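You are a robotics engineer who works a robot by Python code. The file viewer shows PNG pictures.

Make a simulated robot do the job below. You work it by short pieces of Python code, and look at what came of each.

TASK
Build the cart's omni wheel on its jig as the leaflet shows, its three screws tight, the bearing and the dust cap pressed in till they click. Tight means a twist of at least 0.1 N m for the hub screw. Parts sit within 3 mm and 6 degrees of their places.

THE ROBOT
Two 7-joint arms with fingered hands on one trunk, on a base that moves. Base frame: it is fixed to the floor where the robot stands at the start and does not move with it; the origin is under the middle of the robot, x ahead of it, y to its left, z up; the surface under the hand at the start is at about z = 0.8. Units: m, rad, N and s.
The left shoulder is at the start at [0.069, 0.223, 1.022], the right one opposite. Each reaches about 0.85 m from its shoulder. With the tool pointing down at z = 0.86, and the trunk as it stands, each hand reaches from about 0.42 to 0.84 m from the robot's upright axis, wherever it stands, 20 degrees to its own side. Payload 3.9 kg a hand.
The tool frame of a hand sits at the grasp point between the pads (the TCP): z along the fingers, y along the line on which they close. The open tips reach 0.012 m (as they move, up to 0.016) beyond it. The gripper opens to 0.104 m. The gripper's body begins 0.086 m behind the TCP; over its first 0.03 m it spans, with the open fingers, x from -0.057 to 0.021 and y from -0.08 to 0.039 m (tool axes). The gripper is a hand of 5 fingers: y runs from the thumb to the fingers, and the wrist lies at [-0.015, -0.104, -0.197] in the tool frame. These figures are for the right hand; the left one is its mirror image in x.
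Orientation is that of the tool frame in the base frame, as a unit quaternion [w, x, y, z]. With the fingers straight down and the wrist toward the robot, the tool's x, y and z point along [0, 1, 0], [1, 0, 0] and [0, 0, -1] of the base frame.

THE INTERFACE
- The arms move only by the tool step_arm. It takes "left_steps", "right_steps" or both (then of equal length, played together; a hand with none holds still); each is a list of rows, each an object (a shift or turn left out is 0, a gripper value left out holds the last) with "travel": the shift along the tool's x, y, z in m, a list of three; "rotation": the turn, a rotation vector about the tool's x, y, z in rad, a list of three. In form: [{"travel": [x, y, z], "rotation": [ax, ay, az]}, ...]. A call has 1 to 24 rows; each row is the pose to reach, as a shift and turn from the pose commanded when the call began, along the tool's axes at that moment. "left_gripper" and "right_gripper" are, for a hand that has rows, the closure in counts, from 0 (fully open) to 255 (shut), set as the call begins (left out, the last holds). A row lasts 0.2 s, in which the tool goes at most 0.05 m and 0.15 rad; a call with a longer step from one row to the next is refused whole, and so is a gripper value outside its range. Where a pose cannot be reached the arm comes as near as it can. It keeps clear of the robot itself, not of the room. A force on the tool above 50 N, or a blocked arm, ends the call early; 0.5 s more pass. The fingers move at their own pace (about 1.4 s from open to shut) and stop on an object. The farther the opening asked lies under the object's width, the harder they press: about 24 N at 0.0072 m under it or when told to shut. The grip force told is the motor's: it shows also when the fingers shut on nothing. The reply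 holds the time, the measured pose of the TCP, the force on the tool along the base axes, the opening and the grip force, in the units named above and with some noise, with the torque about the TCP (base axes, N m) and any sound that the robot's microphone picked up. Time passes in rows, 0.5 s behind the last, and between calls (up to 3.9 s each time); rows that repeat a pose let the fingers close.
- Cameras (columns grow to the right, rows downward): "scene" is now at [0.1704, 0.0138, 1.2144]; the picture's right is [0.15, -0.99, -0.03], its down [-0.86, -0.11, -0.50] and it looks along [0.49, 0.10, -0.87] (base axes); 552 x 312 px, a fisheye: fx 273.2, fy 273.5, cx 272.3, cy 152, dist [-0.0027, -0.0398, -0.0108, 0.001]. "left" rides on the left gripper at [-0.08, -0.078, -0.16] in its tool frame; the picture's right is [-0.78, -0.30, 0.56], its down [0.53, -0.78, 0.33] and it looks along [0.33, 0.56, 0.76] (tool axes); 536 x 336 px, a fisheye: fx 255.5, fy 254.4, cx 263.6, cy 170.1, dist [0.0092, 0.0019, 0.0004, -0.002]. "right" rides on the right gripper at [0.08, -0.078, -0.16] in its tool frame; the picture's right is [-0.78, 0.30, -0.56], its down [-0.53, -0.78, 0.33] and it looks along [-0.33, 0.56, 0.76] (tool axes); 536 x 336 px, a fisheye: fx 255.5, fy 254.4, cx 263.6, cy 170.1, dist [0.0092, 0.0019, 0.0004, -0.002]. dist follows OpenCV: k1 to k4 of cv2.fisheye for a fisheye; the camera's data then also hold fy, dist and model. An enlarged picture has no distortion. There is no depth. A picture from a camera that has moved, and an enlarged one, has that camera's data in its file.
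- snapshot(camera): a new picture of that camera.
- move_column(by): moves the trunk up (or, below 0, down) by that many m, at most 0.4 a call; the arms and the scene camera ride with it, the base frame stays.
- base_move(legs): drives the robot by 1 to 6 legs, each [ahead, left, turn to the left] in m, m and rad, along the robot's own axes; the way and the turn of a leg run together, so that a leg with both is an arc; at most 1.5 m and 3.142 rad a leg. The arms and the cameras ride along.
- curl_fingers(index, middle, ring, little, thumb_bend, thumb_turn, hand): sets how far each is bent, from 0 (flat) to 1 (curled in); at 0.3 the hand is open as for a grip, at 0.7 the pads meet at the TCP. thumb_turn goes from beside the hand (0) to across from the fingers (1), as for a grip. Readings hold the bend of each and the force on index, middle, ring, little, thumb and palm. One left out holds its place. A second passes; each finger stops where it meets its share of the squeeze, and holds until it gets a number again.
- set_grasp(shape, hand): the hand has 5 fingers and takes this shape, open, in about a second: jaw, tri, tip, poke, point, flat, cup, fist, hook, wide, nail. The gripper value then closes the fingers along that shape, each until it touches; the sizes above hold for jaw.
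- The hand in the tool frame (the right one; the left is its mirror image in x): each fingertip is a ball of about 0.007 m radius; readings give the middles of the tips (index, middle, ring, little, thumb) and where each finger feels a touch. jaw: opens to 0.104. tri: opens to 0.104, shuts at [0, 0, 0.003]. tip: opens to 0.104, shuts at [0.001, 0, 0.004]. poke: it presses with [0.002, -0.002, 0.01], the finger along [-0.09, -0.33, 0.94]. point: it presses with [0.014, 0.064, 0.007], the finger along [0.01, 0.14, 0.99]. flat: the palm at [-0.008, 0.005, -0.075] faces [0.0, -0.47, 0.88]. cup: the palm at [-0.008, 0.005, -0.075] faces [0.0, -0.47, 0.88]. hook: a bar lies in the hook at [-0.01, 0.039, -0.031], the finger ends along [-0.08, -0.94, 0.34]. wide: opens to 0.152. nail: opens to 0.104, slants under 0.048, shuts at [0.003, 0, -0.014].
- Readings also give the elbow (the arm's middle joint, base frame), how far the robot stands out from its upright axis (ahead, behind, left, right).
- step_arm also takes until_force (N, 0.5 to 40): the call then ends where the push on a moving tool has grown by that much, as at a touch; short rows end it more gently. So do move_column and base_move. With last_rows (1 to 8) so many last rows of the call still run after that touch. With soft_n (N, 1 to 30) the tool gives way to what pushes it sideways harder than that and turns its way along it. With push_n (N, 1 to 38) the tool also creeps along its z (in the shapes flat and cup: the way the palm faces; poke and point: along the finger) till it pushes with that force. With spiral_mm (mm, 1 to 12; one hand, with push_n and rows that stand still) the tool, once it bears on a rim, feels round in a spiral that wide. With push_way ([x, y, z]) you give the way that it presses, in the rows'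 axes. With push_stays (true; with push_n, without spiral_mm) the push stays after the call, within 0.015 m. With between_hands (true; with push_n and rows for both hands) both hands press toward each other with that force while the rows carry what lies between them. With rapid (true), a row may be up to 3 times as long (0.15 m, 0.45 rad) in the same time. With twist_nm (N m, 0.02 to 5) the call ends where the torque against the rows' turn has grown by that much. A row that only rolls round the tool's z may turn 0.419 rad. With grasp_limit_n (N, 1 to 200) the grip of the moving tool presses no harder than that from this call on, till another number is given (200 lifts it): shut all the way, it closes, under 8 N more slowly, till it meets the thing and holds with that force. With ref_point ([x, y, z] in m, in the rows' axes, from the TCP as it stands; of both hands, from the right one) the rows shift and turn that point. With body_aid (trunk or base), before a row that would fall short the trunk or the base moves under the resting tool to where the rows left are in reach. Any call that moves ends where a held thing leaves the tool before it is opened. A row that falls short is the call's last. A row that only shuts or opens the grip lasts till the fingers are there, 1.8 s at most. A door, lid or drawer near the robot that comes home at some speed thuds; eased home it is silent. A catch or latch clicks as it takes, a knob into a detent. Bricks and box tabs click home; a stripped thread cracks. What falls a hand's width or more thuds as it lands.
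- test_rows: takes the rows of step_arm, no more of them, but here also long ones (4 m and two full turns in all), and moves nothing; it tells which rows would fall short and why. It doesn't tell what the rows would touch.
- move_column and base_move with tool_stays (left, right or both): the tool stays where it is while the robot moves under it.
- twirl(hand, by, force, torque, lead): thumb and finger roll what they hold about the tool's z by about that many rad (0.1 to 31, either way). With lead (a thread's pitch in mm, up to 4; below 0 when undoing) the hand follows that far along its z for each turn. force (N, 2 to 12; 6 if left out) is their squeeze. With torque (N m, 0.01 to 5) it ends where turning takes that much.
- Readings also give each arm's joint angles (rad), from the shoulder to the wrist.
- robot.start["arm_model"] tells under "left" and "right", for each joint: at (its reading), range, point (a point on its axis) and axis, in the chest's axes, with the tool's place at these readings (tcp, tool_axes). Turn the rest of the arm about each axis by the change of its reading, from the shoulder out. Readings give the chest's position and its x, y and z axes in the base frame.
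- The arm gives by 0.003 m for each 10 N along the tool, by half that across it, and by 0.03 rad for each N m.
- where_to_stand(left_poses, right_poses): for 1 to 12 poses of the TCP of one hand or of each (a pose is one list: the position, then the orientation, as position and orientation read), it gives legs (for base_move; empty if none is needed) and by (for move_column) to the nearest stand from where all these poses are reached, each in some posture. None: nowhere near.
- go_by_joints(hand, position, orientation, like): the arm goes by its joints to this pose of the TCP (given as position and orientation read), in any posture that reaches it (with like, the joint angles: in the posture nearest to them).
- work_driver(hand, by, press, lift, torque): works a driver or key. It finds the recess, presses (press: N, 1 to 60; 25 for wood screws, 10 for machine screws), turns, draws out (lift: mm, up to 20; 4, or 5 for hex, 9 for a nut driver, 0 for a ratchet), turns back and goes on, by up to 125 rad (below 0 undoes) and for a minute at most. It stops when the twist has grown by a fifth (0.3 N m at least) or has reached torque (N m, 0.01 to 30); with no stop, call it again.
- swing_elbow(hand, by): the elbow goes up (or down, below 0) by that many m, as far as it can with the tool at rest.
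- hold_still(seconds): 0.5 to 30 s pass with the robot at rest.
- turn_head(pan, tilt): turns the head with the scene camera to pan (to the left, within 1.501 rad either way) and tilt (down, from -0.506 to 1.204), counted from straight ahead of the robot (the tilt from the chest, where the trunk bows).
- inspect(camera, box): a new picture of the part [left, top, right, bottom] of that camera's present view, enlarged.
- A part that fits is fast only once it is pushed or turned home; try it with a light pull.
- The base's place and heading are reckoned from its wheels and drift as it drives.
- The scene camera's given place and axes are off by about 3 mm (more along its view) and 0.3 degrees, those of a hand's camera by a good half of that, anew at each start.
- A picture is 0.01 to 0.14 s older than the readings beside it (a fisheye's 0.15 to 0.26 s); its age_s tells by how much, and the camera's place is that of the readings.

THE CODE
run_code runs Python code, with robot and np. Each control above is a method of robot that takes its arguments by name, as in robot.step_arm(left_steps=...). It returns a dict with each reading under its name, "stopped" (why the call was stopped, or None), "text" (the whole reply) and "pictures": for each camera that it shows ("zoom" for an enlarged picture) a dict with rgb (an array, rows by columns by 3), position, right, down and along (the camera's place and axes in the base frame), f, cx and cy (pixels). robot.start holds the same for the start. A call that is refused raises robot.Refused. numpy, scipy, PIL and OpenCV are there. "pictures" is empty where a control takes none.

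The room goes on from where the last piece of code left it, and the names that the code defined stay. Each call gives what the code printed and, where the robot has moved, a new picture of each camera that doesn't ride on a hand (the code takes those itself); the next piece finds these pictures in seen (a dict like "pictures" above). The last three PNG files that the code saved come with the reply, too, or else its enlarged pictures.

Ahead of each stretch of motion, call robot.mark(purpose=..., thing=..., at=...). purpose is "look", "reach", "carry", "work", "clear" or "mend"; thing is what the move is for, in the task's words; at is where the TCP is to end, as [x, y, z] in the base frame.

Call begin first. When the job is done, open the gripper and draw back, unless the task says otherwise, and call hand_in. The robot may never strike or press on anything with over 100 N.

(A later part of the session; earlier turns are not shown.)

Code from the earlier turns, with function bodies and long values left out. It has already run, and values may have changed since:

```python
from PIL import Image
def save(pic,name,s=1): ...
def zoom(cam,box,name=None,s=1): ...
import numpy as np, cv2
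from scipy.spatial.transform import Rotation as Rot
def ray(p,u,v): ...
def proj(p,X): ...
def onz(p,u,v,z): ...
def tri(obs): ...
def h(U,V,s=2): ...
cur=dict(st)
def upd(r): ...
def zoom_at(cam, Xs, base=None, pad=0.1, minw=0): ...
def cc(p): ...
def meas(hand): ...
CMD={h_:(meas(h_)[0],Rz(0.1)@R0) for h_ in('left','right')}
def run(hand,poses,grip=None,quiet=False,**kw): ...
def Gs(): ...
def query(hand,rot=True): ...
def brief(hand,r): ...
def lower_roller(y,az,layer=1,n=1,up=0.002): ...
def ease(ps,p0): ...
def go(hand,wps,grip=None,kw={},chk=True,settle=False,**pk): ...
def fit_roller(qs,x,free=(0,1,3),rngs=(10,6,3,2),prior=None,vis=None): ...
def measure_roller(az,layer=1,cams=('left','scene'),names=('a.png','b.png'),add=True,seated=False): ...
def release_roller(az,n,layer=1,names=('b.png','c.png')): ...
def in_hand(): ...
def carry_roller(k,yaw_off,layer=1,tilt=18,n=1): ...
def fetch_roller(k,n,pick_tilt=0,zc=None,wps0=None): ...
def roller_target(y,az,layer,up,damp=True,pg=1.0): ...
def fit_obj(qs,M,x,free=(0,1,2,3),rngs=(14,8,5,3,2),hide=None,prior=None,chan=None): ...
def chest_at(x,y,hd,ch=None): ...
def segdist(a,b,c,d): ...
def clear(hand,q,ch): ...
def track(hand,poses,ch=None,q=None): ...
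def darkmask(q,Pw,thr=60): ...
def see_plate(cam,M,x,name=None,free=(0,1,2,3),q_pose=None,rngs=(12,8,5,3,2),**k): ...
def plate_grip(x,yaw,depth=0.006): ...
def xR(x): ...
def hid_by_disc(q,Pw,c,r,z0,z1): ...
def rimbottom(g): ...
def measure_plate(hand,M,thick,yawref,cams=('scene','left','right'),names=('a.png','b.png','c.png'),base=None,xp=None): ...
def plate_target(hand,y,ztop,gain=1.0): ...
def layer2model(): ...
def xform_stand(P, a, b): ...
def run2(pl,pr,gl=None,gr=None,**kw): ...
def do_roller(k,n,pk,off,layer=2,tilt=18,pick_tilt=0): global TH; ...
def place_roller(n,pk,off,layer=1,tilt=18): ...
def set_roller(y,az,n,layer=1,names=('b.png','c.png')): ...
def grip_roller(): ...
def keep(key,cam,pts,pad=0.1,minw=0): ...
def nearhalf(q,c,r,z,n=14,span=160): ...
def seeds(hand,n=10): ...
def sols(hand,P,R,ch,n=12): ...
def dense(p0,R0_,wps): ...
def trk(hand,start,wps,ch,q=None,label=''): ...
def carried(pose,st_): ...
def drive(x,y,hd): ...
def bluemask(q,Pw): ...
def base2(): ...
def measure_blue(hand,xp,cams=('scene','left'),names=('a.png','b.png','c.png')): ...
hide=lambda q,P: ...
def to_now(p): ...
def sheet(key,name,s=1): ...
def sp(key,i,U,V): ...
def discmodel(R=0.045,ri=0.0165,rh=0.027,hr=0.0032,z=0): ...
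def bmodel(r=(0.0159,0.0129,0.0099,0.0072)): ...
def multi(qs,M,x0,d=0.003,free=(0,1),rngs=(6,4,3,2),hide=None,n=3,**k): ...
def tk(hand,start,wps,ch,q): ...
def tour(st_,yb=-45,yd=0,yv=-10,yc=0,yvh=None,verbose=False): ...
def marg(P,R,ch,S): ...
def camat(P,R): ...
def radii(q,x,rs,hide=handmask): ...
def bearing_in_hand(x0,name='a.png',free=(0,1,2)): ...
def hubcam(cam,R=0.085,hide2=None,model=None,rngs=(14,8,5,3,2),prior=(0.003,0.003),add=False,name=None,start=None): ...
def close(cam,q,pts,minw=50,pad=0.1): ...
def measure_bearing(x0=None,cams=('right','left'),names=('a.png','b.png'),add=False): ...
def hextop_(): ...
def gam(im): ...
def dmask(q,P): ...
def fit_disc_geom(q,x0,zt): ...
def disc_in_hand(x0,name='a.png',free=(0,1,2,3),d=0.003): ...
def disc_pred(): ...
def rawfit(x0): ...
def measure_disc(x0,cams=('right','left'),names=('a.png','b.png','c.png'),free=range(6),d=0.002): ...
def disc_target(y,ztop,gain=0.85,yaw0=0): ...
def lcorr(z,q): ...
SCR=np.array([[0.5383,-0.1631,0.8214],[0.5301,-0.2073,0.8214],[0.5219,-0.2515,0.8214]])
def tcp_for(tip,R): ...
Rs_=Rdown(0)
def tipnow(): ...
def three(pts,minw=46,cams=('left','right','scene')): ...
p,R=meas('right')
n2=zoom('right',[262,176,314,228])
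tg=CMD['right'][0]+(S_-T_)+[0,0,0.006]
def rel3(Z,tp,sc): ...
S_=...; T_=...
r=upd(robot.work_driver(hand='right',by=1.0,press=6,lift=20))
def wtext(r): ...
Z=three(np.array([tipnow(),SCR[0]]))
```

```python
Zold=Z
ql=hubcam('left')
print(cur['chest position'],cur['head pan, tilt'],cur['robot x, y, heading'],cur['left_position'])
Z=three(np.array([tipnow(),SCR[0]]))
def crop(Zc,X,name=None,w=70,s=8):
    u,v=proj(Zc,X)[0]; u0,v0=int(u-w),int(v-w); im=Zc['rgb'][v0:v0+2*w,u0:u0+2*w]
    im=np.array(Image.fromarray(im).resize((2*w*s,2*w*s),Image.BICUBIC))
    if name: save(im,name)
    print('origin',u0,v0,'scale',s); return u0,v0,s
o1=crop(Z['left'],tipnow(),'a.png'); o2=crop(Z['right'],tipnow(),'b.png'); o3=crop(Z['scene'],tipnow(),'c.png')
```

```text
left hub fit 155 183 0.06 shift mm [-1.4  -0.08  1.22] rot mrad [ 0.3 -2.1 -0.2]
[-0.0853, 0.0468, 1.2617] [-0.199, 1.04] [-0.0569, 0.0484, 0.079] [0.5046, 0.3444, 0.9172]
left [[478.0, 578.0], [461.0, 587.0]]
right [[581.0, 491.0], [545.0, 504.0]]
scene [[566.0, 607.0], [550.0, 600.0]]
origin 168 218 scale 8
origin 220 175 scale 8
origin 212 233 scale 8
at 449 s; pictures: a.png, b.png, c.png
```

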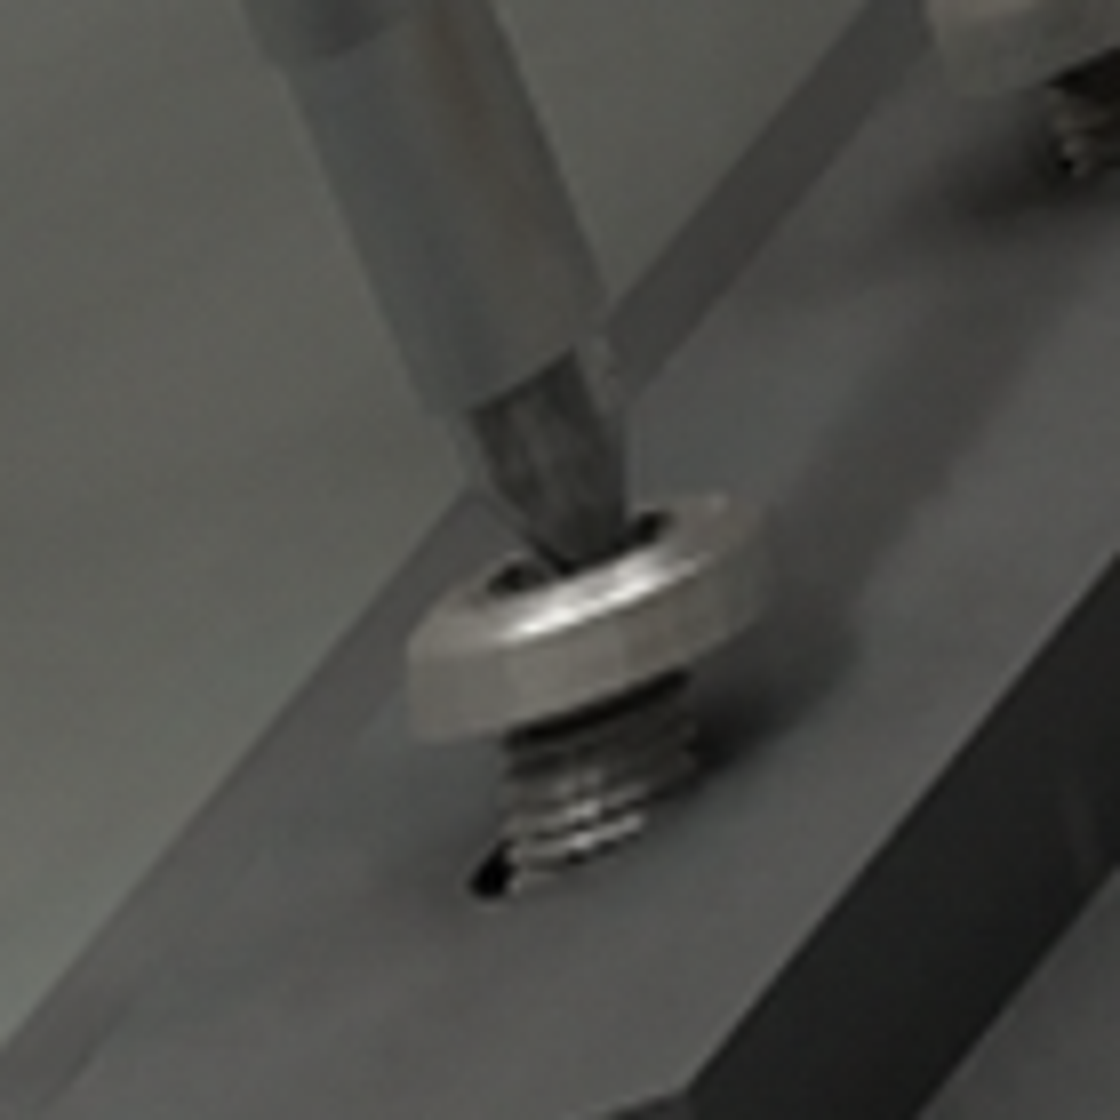

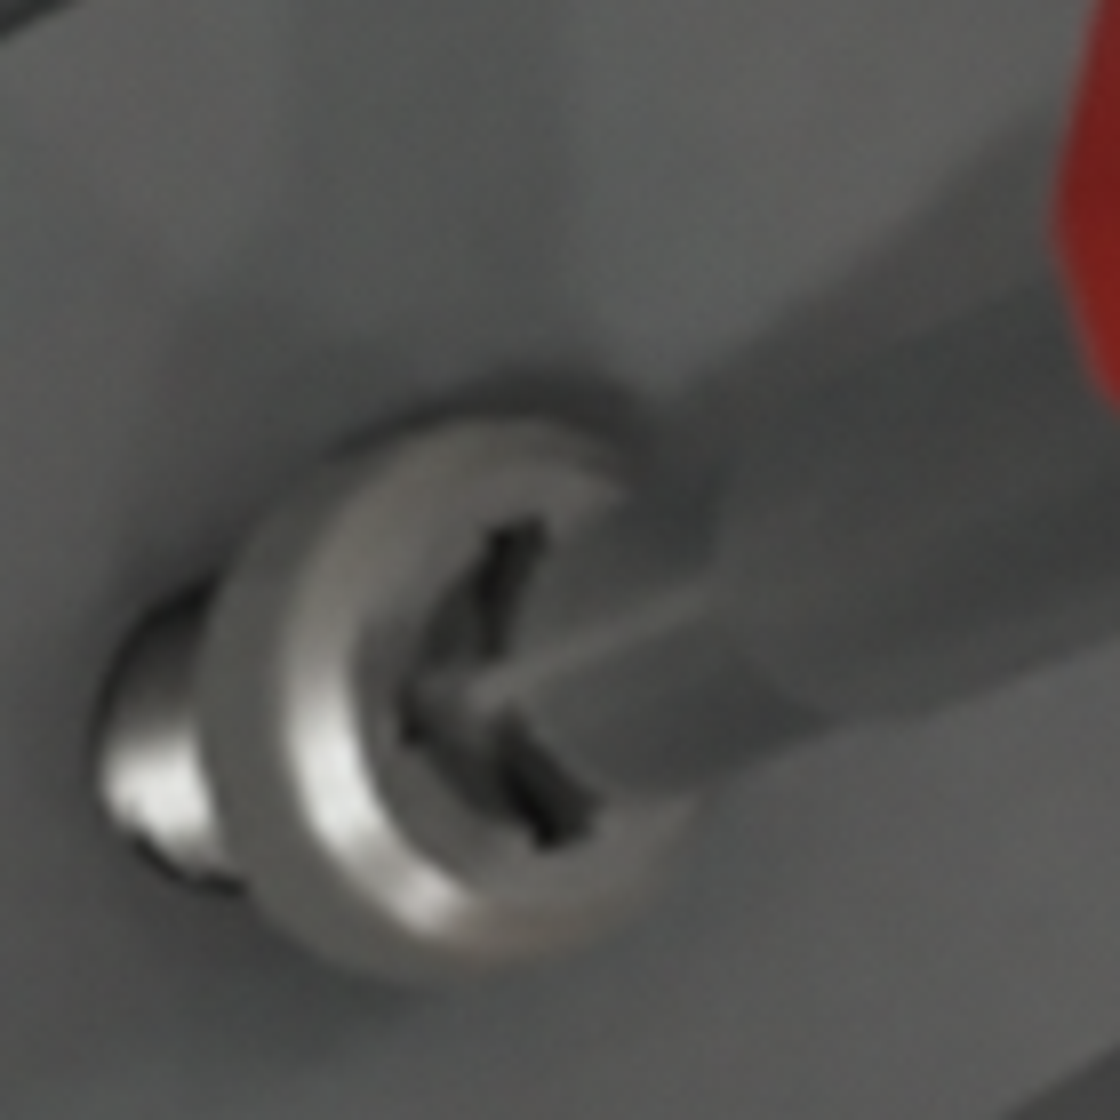

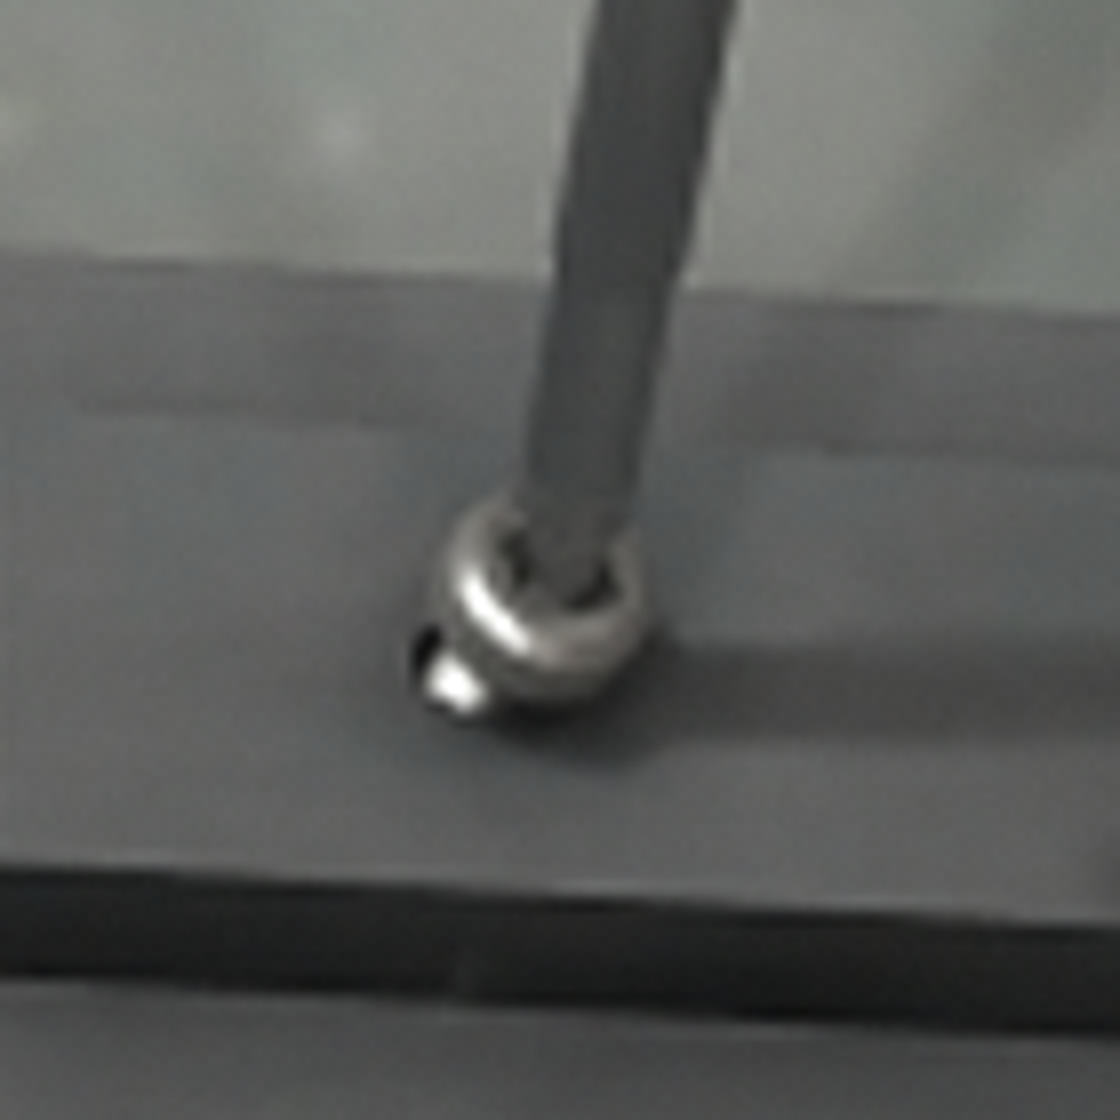

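```python
def uv_(o,U,V): return (o[0]+(U+0.5)/o[2]-0.5,o[1]+(V+0.5)/o[2]-0.5)
Hd,e=tri([(Z['left'],*uv_(o1,578,553)),(Z['right'],*uv_(o2,535,680)),(Z['scene'],*uv_(o3,560,565))]); print('head',Hd,np.round(e,2),(Hd-SCR[0])*1000)
Cb,e=tri([(Z['left'],*uv_(o1,520,372)),(Z['right'],*uv_(o2,650,640)),(Z['scene'],*uv_(o3,575,520))]); print('cone base',Cb,np.round(e,2),(Cb-SCR[0])*1000)
# holder corner as a fixed reference
def corner(Zs,l,r_,s): 
    X,e=tri([(Zs['left'],*h(*l)),(Zs['right'],*h(*r_)),(Zs['scene'],*h(*s))]); return X,np.round(e,2)
print('corner now',corner(Z,(510,711),(303,868),(418,683)))
p,R=meas('right'); print(p,np.degrees(np.arctan2(R[1,1],R[0,1])),R[:,2], 'tip pred',tipnow()-SCR[0])
# slot directions on the head's top
for U,V in ((520,520),(565,840),(403,710)):
    X=onz(Z['right'],*uv_(o2,U,V),Hd[2]); c0=onz(Z['right'],*uv_(o2,535,680),Hd[2]); d=X-c0; print(np.degrees(np.arctan2(d[1],d[0])),np.linalg.norm(d)*1000)
print(Z['right']['position']-Hd)
zz=zoom('right',[262,176,314,228]); save(np.hstack([n2['rgb'],zz['rgb']]),'a.png')
```

```text
head [ 0.5359 -0.1645  0.8217] [0.19 0.64 0.7 ] [-2.2882 -1.5951  0.1705]
cone base [ 0.5354 -0.1645  0.8279] [1.16 0.47 1.29] [-2.8507 -1.627   6.3373]
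corner now (array([ 0.5276, -0.1348,  0.8122]), array([0.06, 0.42, 0.46]))
[ 0.5382 -0.1636  0.9985] -65.87356686270918 [-0.0046 -0.0071 -1.    ] tip pred [-0.0012 -0.0032 -0.0009]
-32.254461051681844 3.194371341549028
153.1212512085235 3.238728599479962
61.609858665080225 2.72532046852994
[0.0432 0.1064 0.336 ]
at 449 s; pictures: a.png
```

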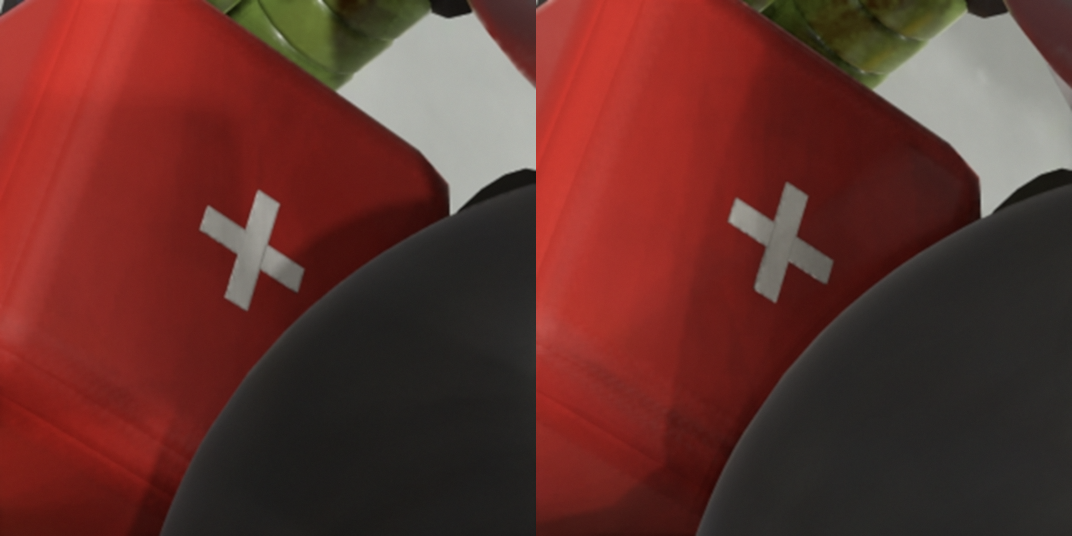

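```python
pc,Rc=CMD['right']; p,R=meas('right')
tipw=np.array([Hd[0],Hd[1],Cb[2]-0.008]); TIP=R.T@(tipw-p); print('tip in tool',TIP)
d=ray(cc(dict(zz,cam='right')),248,243); o=cc(dict(zz,cam='right'))['position']; dl=R.T@d; ol=R.T@(o-p); TOP=ol+dl*(TIP[2]-0.2212-ol[2])/dl[2]; print('top',TOP)
axw=R@(TIP-TOP); axw/=np.linalg.norm(axw); print('axis',axw)
def upright(axw,k=1.0):
    v=np.cross(axw,[0,0,-1.]); return Rot.from_rotvec(v*k).as_matrix()
dR=upright(axw,0.7); Rn=dR@Rc
tipc=pc+Rc@TIP+np.r_[(SCR[0]-Hd)[:2],0]
pn=tipc-Rn@TIP; print(pn-pc)
robot.mark(purpose='mend',thing='first screw',at=list(np.round(pn,3)))
r=go('right',[(pn,Rn)],vmax=0.003,start_slow=0.002,end_slow=0.002,chk=False)
r=run('right',[CMD['right']]*6,push_n=5); wtext(r)
CMD['right']=query('right'); print(CMD['right'][0])
Z=three(np.array([tipnow(),SCR[0]]))
o1=crop(Z['left'],tipnow(),'a.png'); o2=crop(Z['right'],tipnow(),'b.png'); o3=crop(Z['scene'],tipnow(),'c.png')
```

```text
tip in tool [-0.0011 -0.001   0.1786]
top [ 0.0066 -0.0018 -0.0426]
axis [-0.0349 -0.0248 -0.9991]
[-0.0021 -0.0015 -0.    ]
right t 450.4 pos [ 0.5355 -0.1656  0.9979] err [-0.7 -0.4 -0.1] [-3.  2. -1.] F [-1.2, 0.1, -3.5] w 0.0326 ff [11.3, 12.3, 0.1, 0.0, 23.4, 0.0] 
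right t 451.9 pos [ 0.5365 -0.1663  0.995 ] err [0. 0. 0.] [-0.  0.  1.] F [-1.0, -0.6, 2.3] w 0.0326 ff [11.2, 12.5, 0.1, 0.1, 23.9, 0.0] 
stopped: None
clock: 451.9
right_position: [0.5365, -0.1663, 0.995]
right_orientation: [-0.003, 0.978, 0.21, 0.011]
right_ft_force: [-1.0, -0.6, 2.3]
right_mean force: [0.14, 0.21, 1.18]
right_torque: [0.02, -0.03, 0.04]
right_grip_width: 0.0326
right_finger_force: 24.0
right_bend: [0.56, 0.57, 1.0, 1.0, 0.55, 1.0]
right_finger forces: [11.2, 12.5, 0.1, 0.1, 23.9, 0.0]
right_fingertips: [[0.009, 0.0246, 0.0041], [-0.0078, 0.0238, 0.0039], [-0.0248, -0.0049, -0.0656], [-0.0372, -0.004, -0.0713], [0.0004, -0.0269, 0.0032]]
right_touch: [[0.0103, 0.0198, 0.0038], [-0.0081, 0.021, 0.0046], -, -, [0.0007, -0.0219, 0.0036]]
right_joint angles: [1.419, 0.548, -1.538, 1.358, -2.279, 1.768, -1.129]
right joints allow a turn about the tool's z of: [1.047, -1.571]
[ 0.5355 -0.1657  0.9932]
left [[474.0, 600.0], [465.0, 571.0]]
right [[558.0, 493.0], [568.0, 499.0]]
scene [[566.0, 613.0], [564.0, 599.0]]
origin 166 229 scale 8
origin 208 176 scale 8
origin 212 236 scale 8
at 458 s; pictures: scene, a.png, b.png, c.png
```

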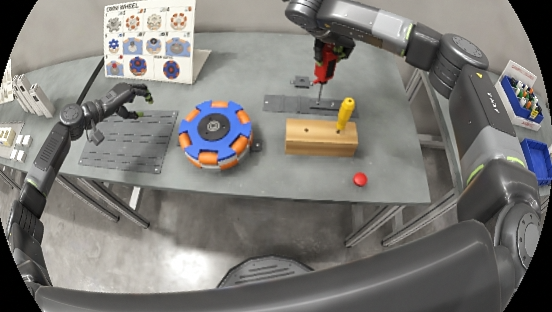

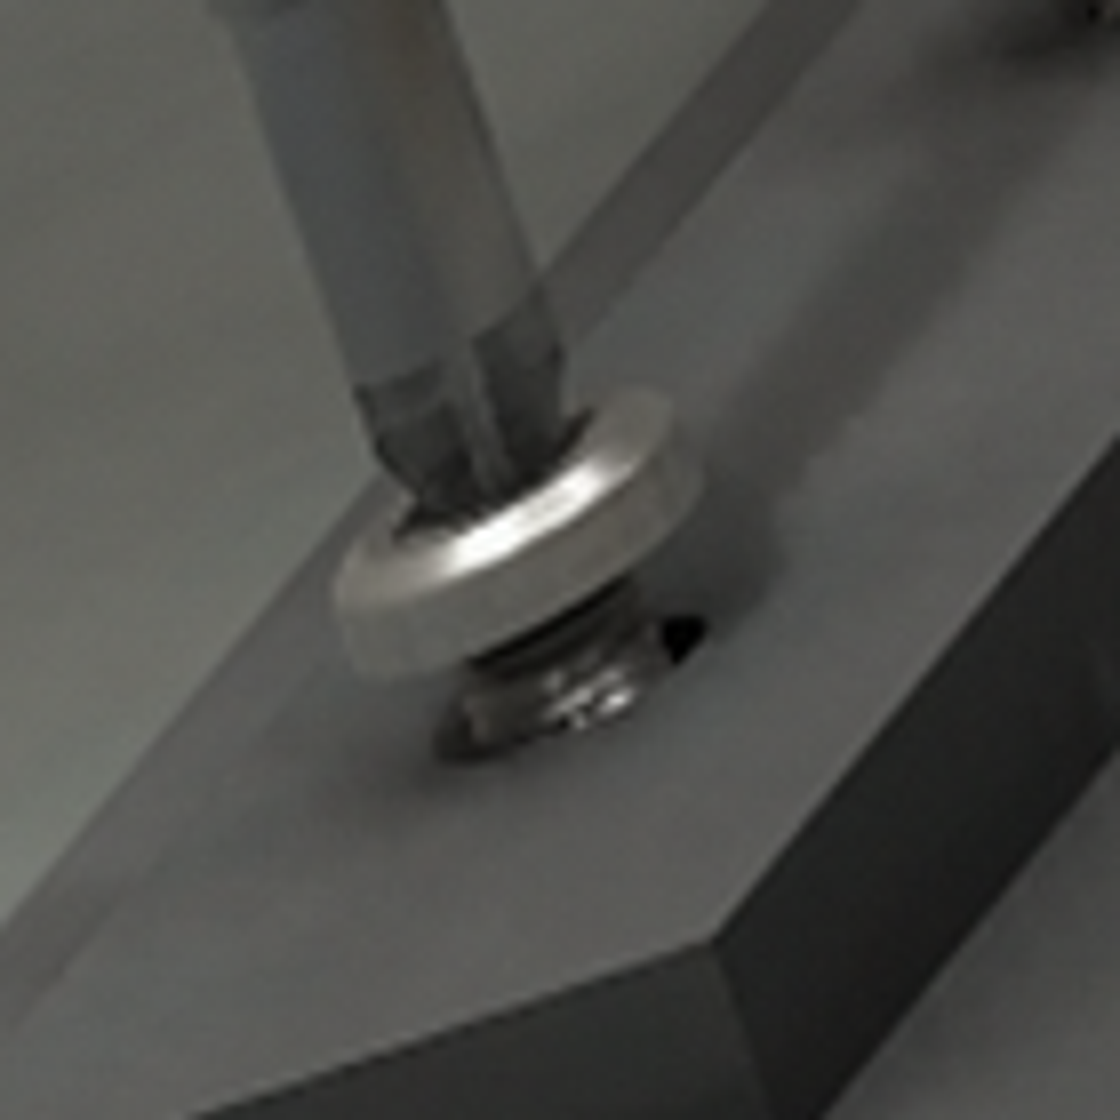

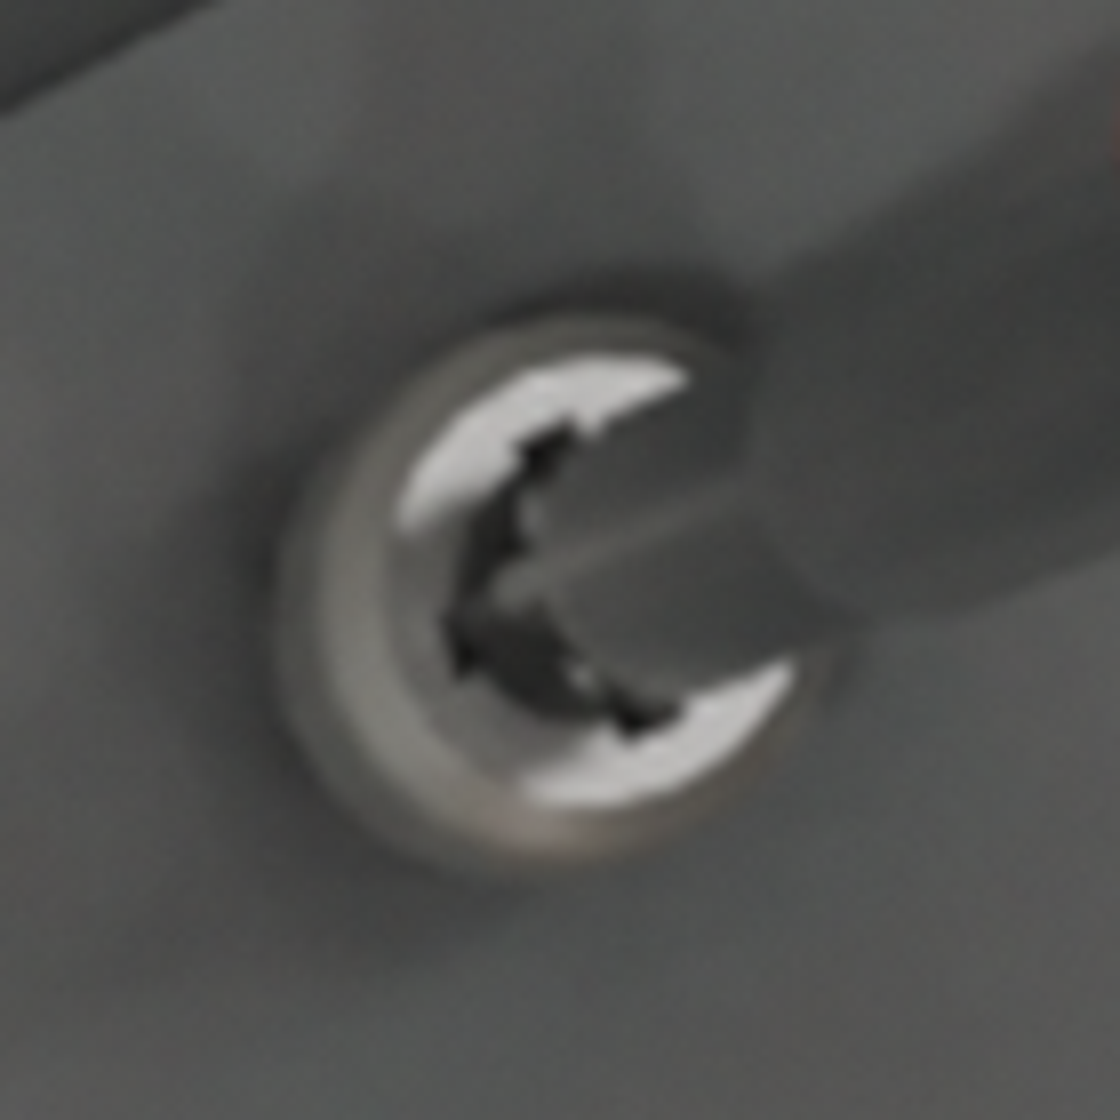

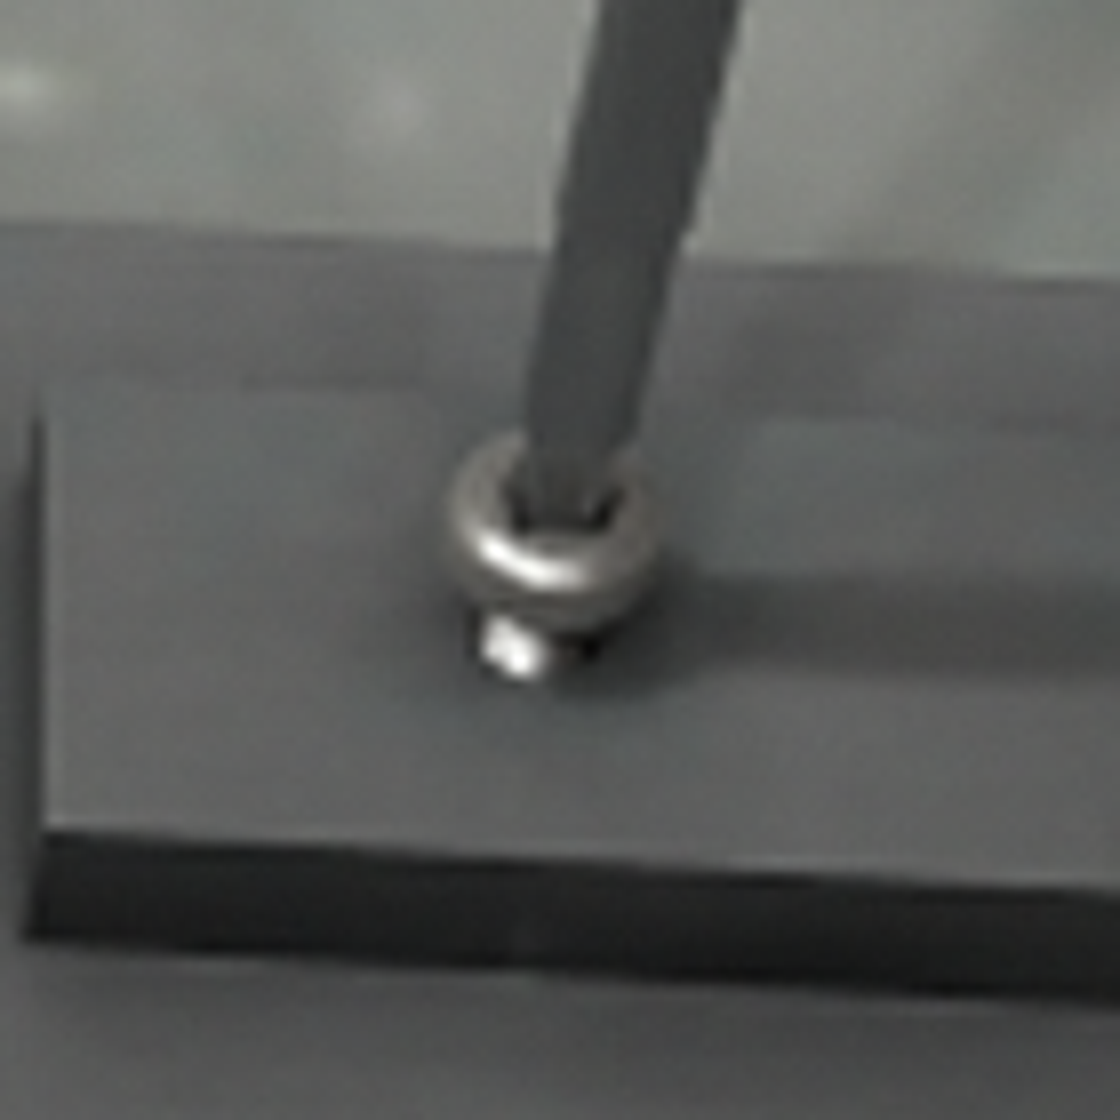

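```python
ims=[]
for k in range(3):
    for c_ in ('left','right'):
        z=zoom_at(c_,np.array([tipnow(),SCR[0]]),minw=46); q=lcorr(z,ql) if c_=='left' else cc(z)
        u,v=proj(q,tipnow())[0].astype(int); ims.append(np.array(Image.fromarray(z['rgb'][v-60:v+40,u-50:u+50]).resize((400,400),Image.BICUBIC)))
        print(z.get('age_s'),end=' ')
save(np.vstack([np.hstack(ims[0::2]),np.hstack(ims[1::2])]),'a.png')
r=robot.snapshot(camera='scene'); print(r['text'][:1500])
```

```text
0.218 0.171 0.24 0.184 0.233 0.163 taken
at 469 s; pictures: a.png
```

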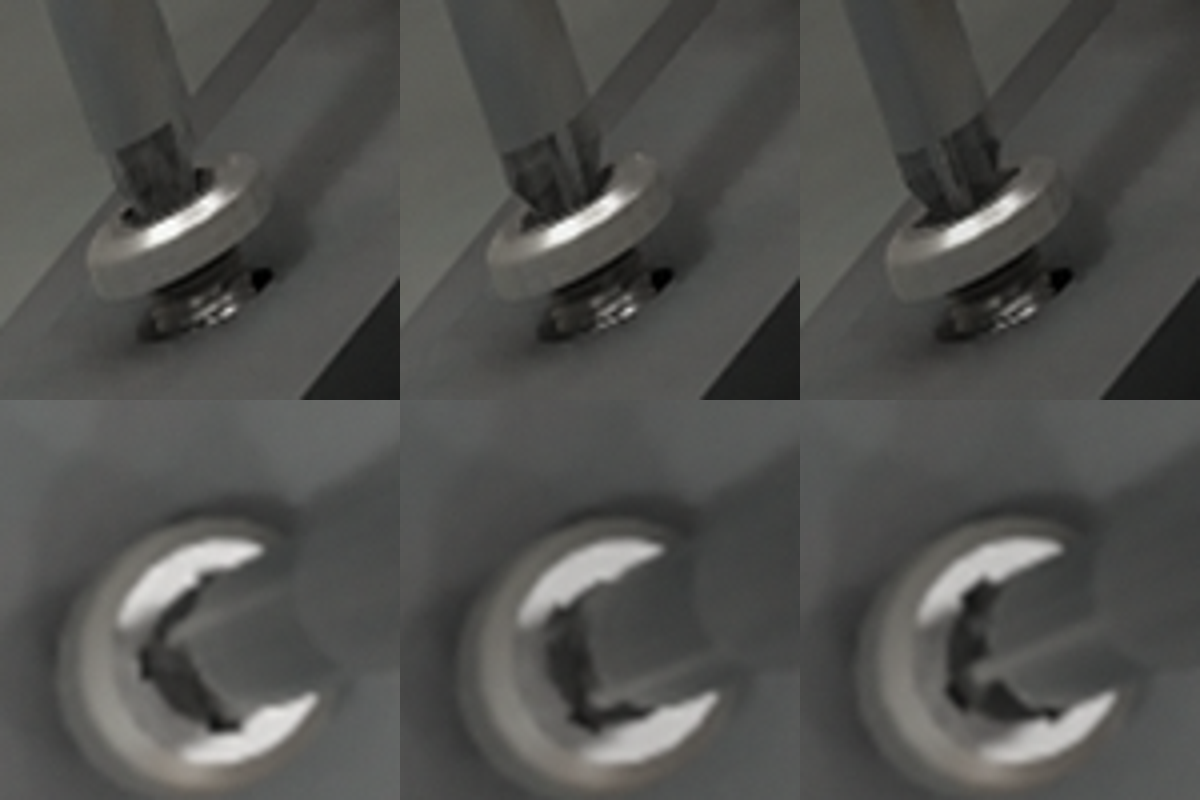

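```python
pc,Rc=CMD['right']
tg=pc+[-0.0005,0,0.030]
robot.mark(purpose='carry',thing='first screw',at=list(np.round(tg,3)))
r=go('right',[(tg,Rc)],settle=True,vmax=0.007,start_slow=0.003,end_slow=0.005,acc=0.002,chk=False); wtext(r)
Z=three(np.array([tipnow(),tipnow()-[0,0,0.015]]))
```

```text
right t 471.2 pos [ 0.5356 -0.1654  1.0216] err [ 0.6  0.3 -1.6] [-1.  0. -1.] F [0.0, -0.4, -3.1] w 0.0326 ff [11.2, 12.4, 0.1, 0.0, 23.4, 0.0] 
stopped: None
clock: 471.2
right_position: [0.5356, -0.1654, 1.0216]
right_orientation: [-0.003, 0.978, 0.209, 0.011]
right_ft_force: [0.0, -0.4, -3.1]
right_torque: [0.0, 0.01, 0.01]
right_grip_width: 0.0326
right_finger_force: 24.5
right_bend: [0.56, 0.57, 1.0, 1.0, 0.55, 1.0]
right_finger forces: [11.2, 12.4, 0.1, 0.0, 23.4, 0.0]
right_fingertips: [[0.009, 0.0246, 0.0041], [-0.0078, 0.0238, 0.0039], [-0.0248, -0.0049, -0.0656], [-0.0372, -0.004, -0.0713], [0.0014, -0.0271, 0.0032]]
right_touch: [[0.01, 0.0201, 0.0034], [-0.0072, 0.0197, 0.0036], -, -, [0.0, -0.0222, 0.0029]]
right_joint angles: [1.463, 0.557, -1.522, 1.382, -2.253, 1.815, -1.145]
right joints allow a turn about the tool's z of: [1.222, -1.571]
left [[455.0, 529.0], [487.0, 624.0]]
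right [[576.0, 495.0], [524.0, 517.0]]
scene [[566.0, 576.0], [554.0, 628.0]]
at 471 s; pictures: scene, l.png, r.png, s.png
```

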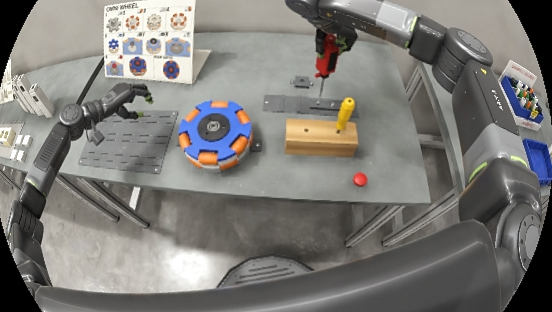

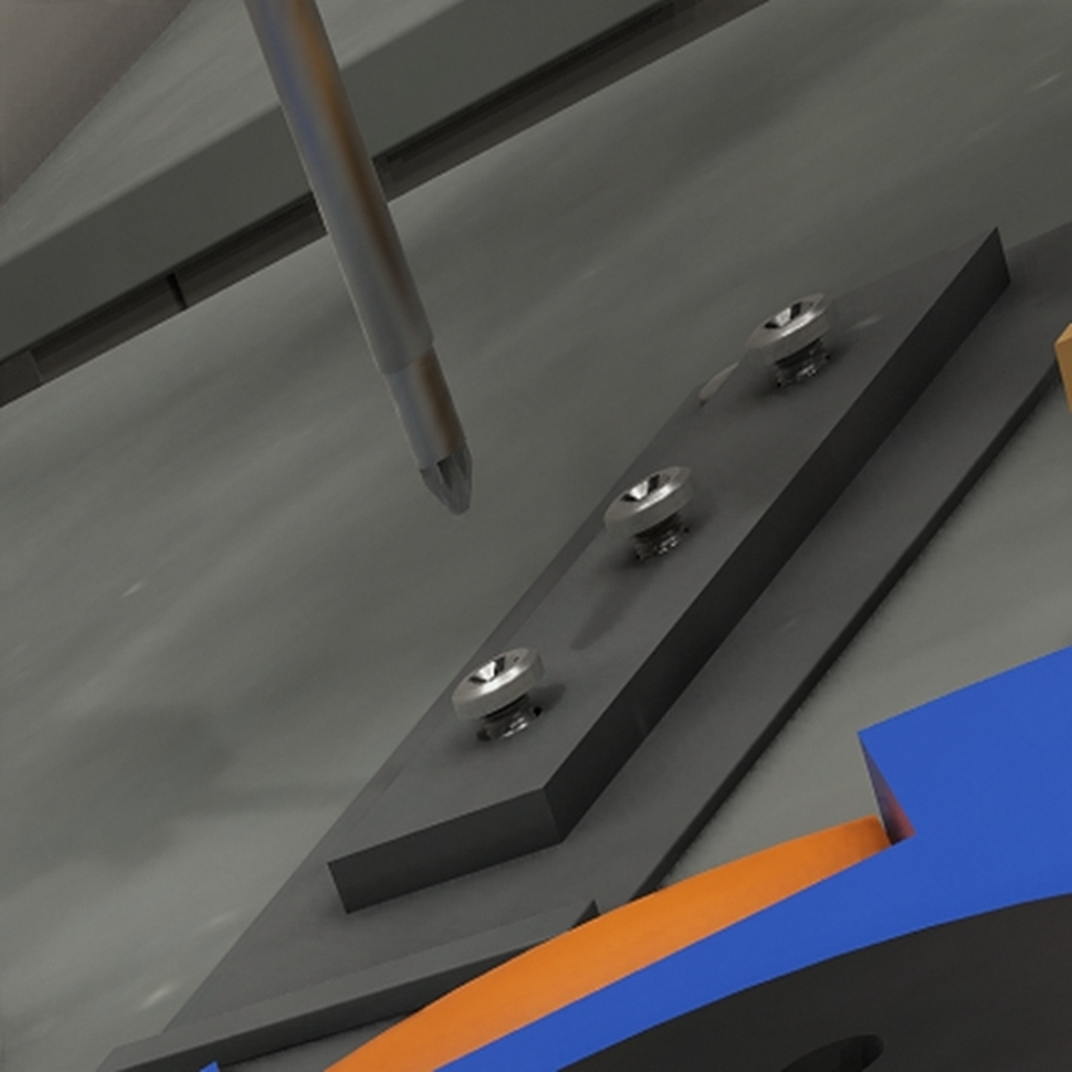

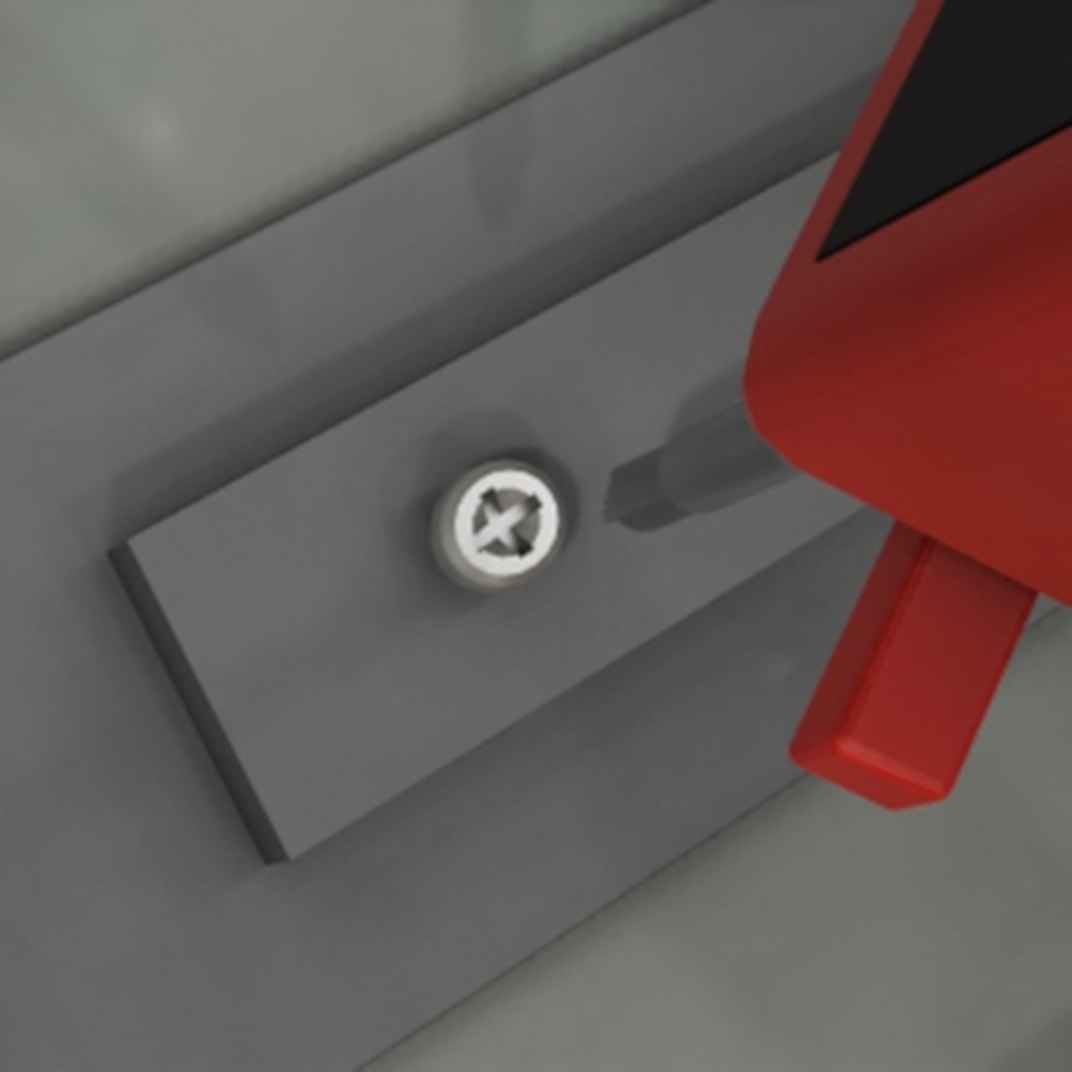

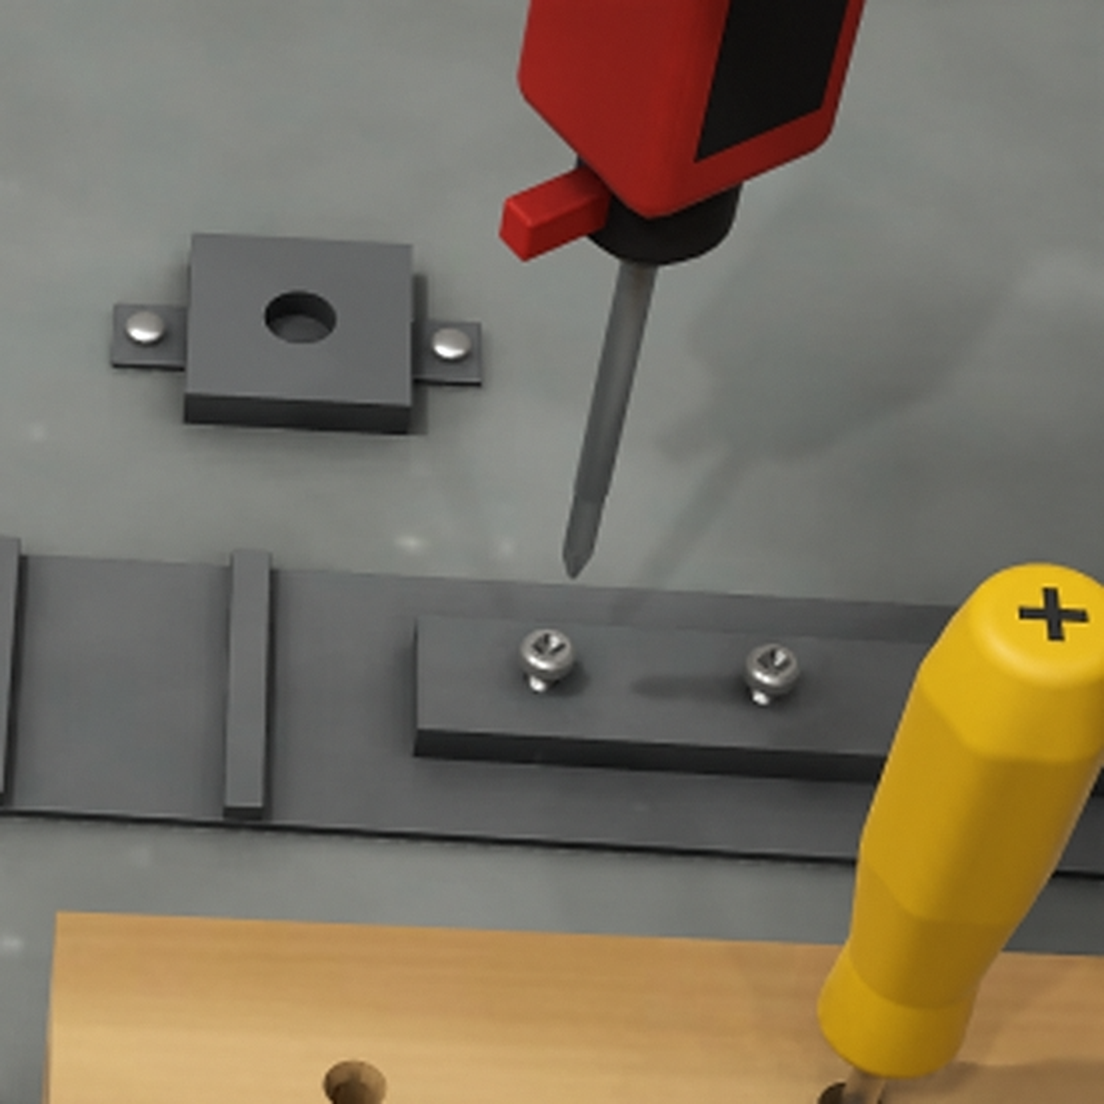

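```python
T_,S_=rel3(Z,{'left':(460,512),'right':(612,506),'scene':(573,577)},{'left':(492,669),'right':(507,522),'scene':(549,645)})
print('screw vs start',(S_-SCR[0])*1000)
print('corner now',corner(Z,(543,788),(289,859),(416,730)))
o1=crop(Z['left'],S_,'a.png',w=60); o2=crop(Z['right'],S_+[0,0,0.01],'b.png',w=70)
```

```text
tip [ 0.536  -0.1639  0.8448] [0.84 0.74 0.15] target [ 0.5385 -0.1632  0.8218] [0.58 0.66 0.19] 
 rel [-2.42 -0.72 23.05] tip in tool [-0.003  -0.0009  0.1767]
screw vs start [ 0.2181 -0.3484  0.2378]
corner now (array([ 0.5276, -0.1355,  0.8125]), array([0.51, 0.6 , 0.17]))
origin 187 272 scale 8
origin 196 181 scale 8
at 471 s; pictures: a.png, b.png
```

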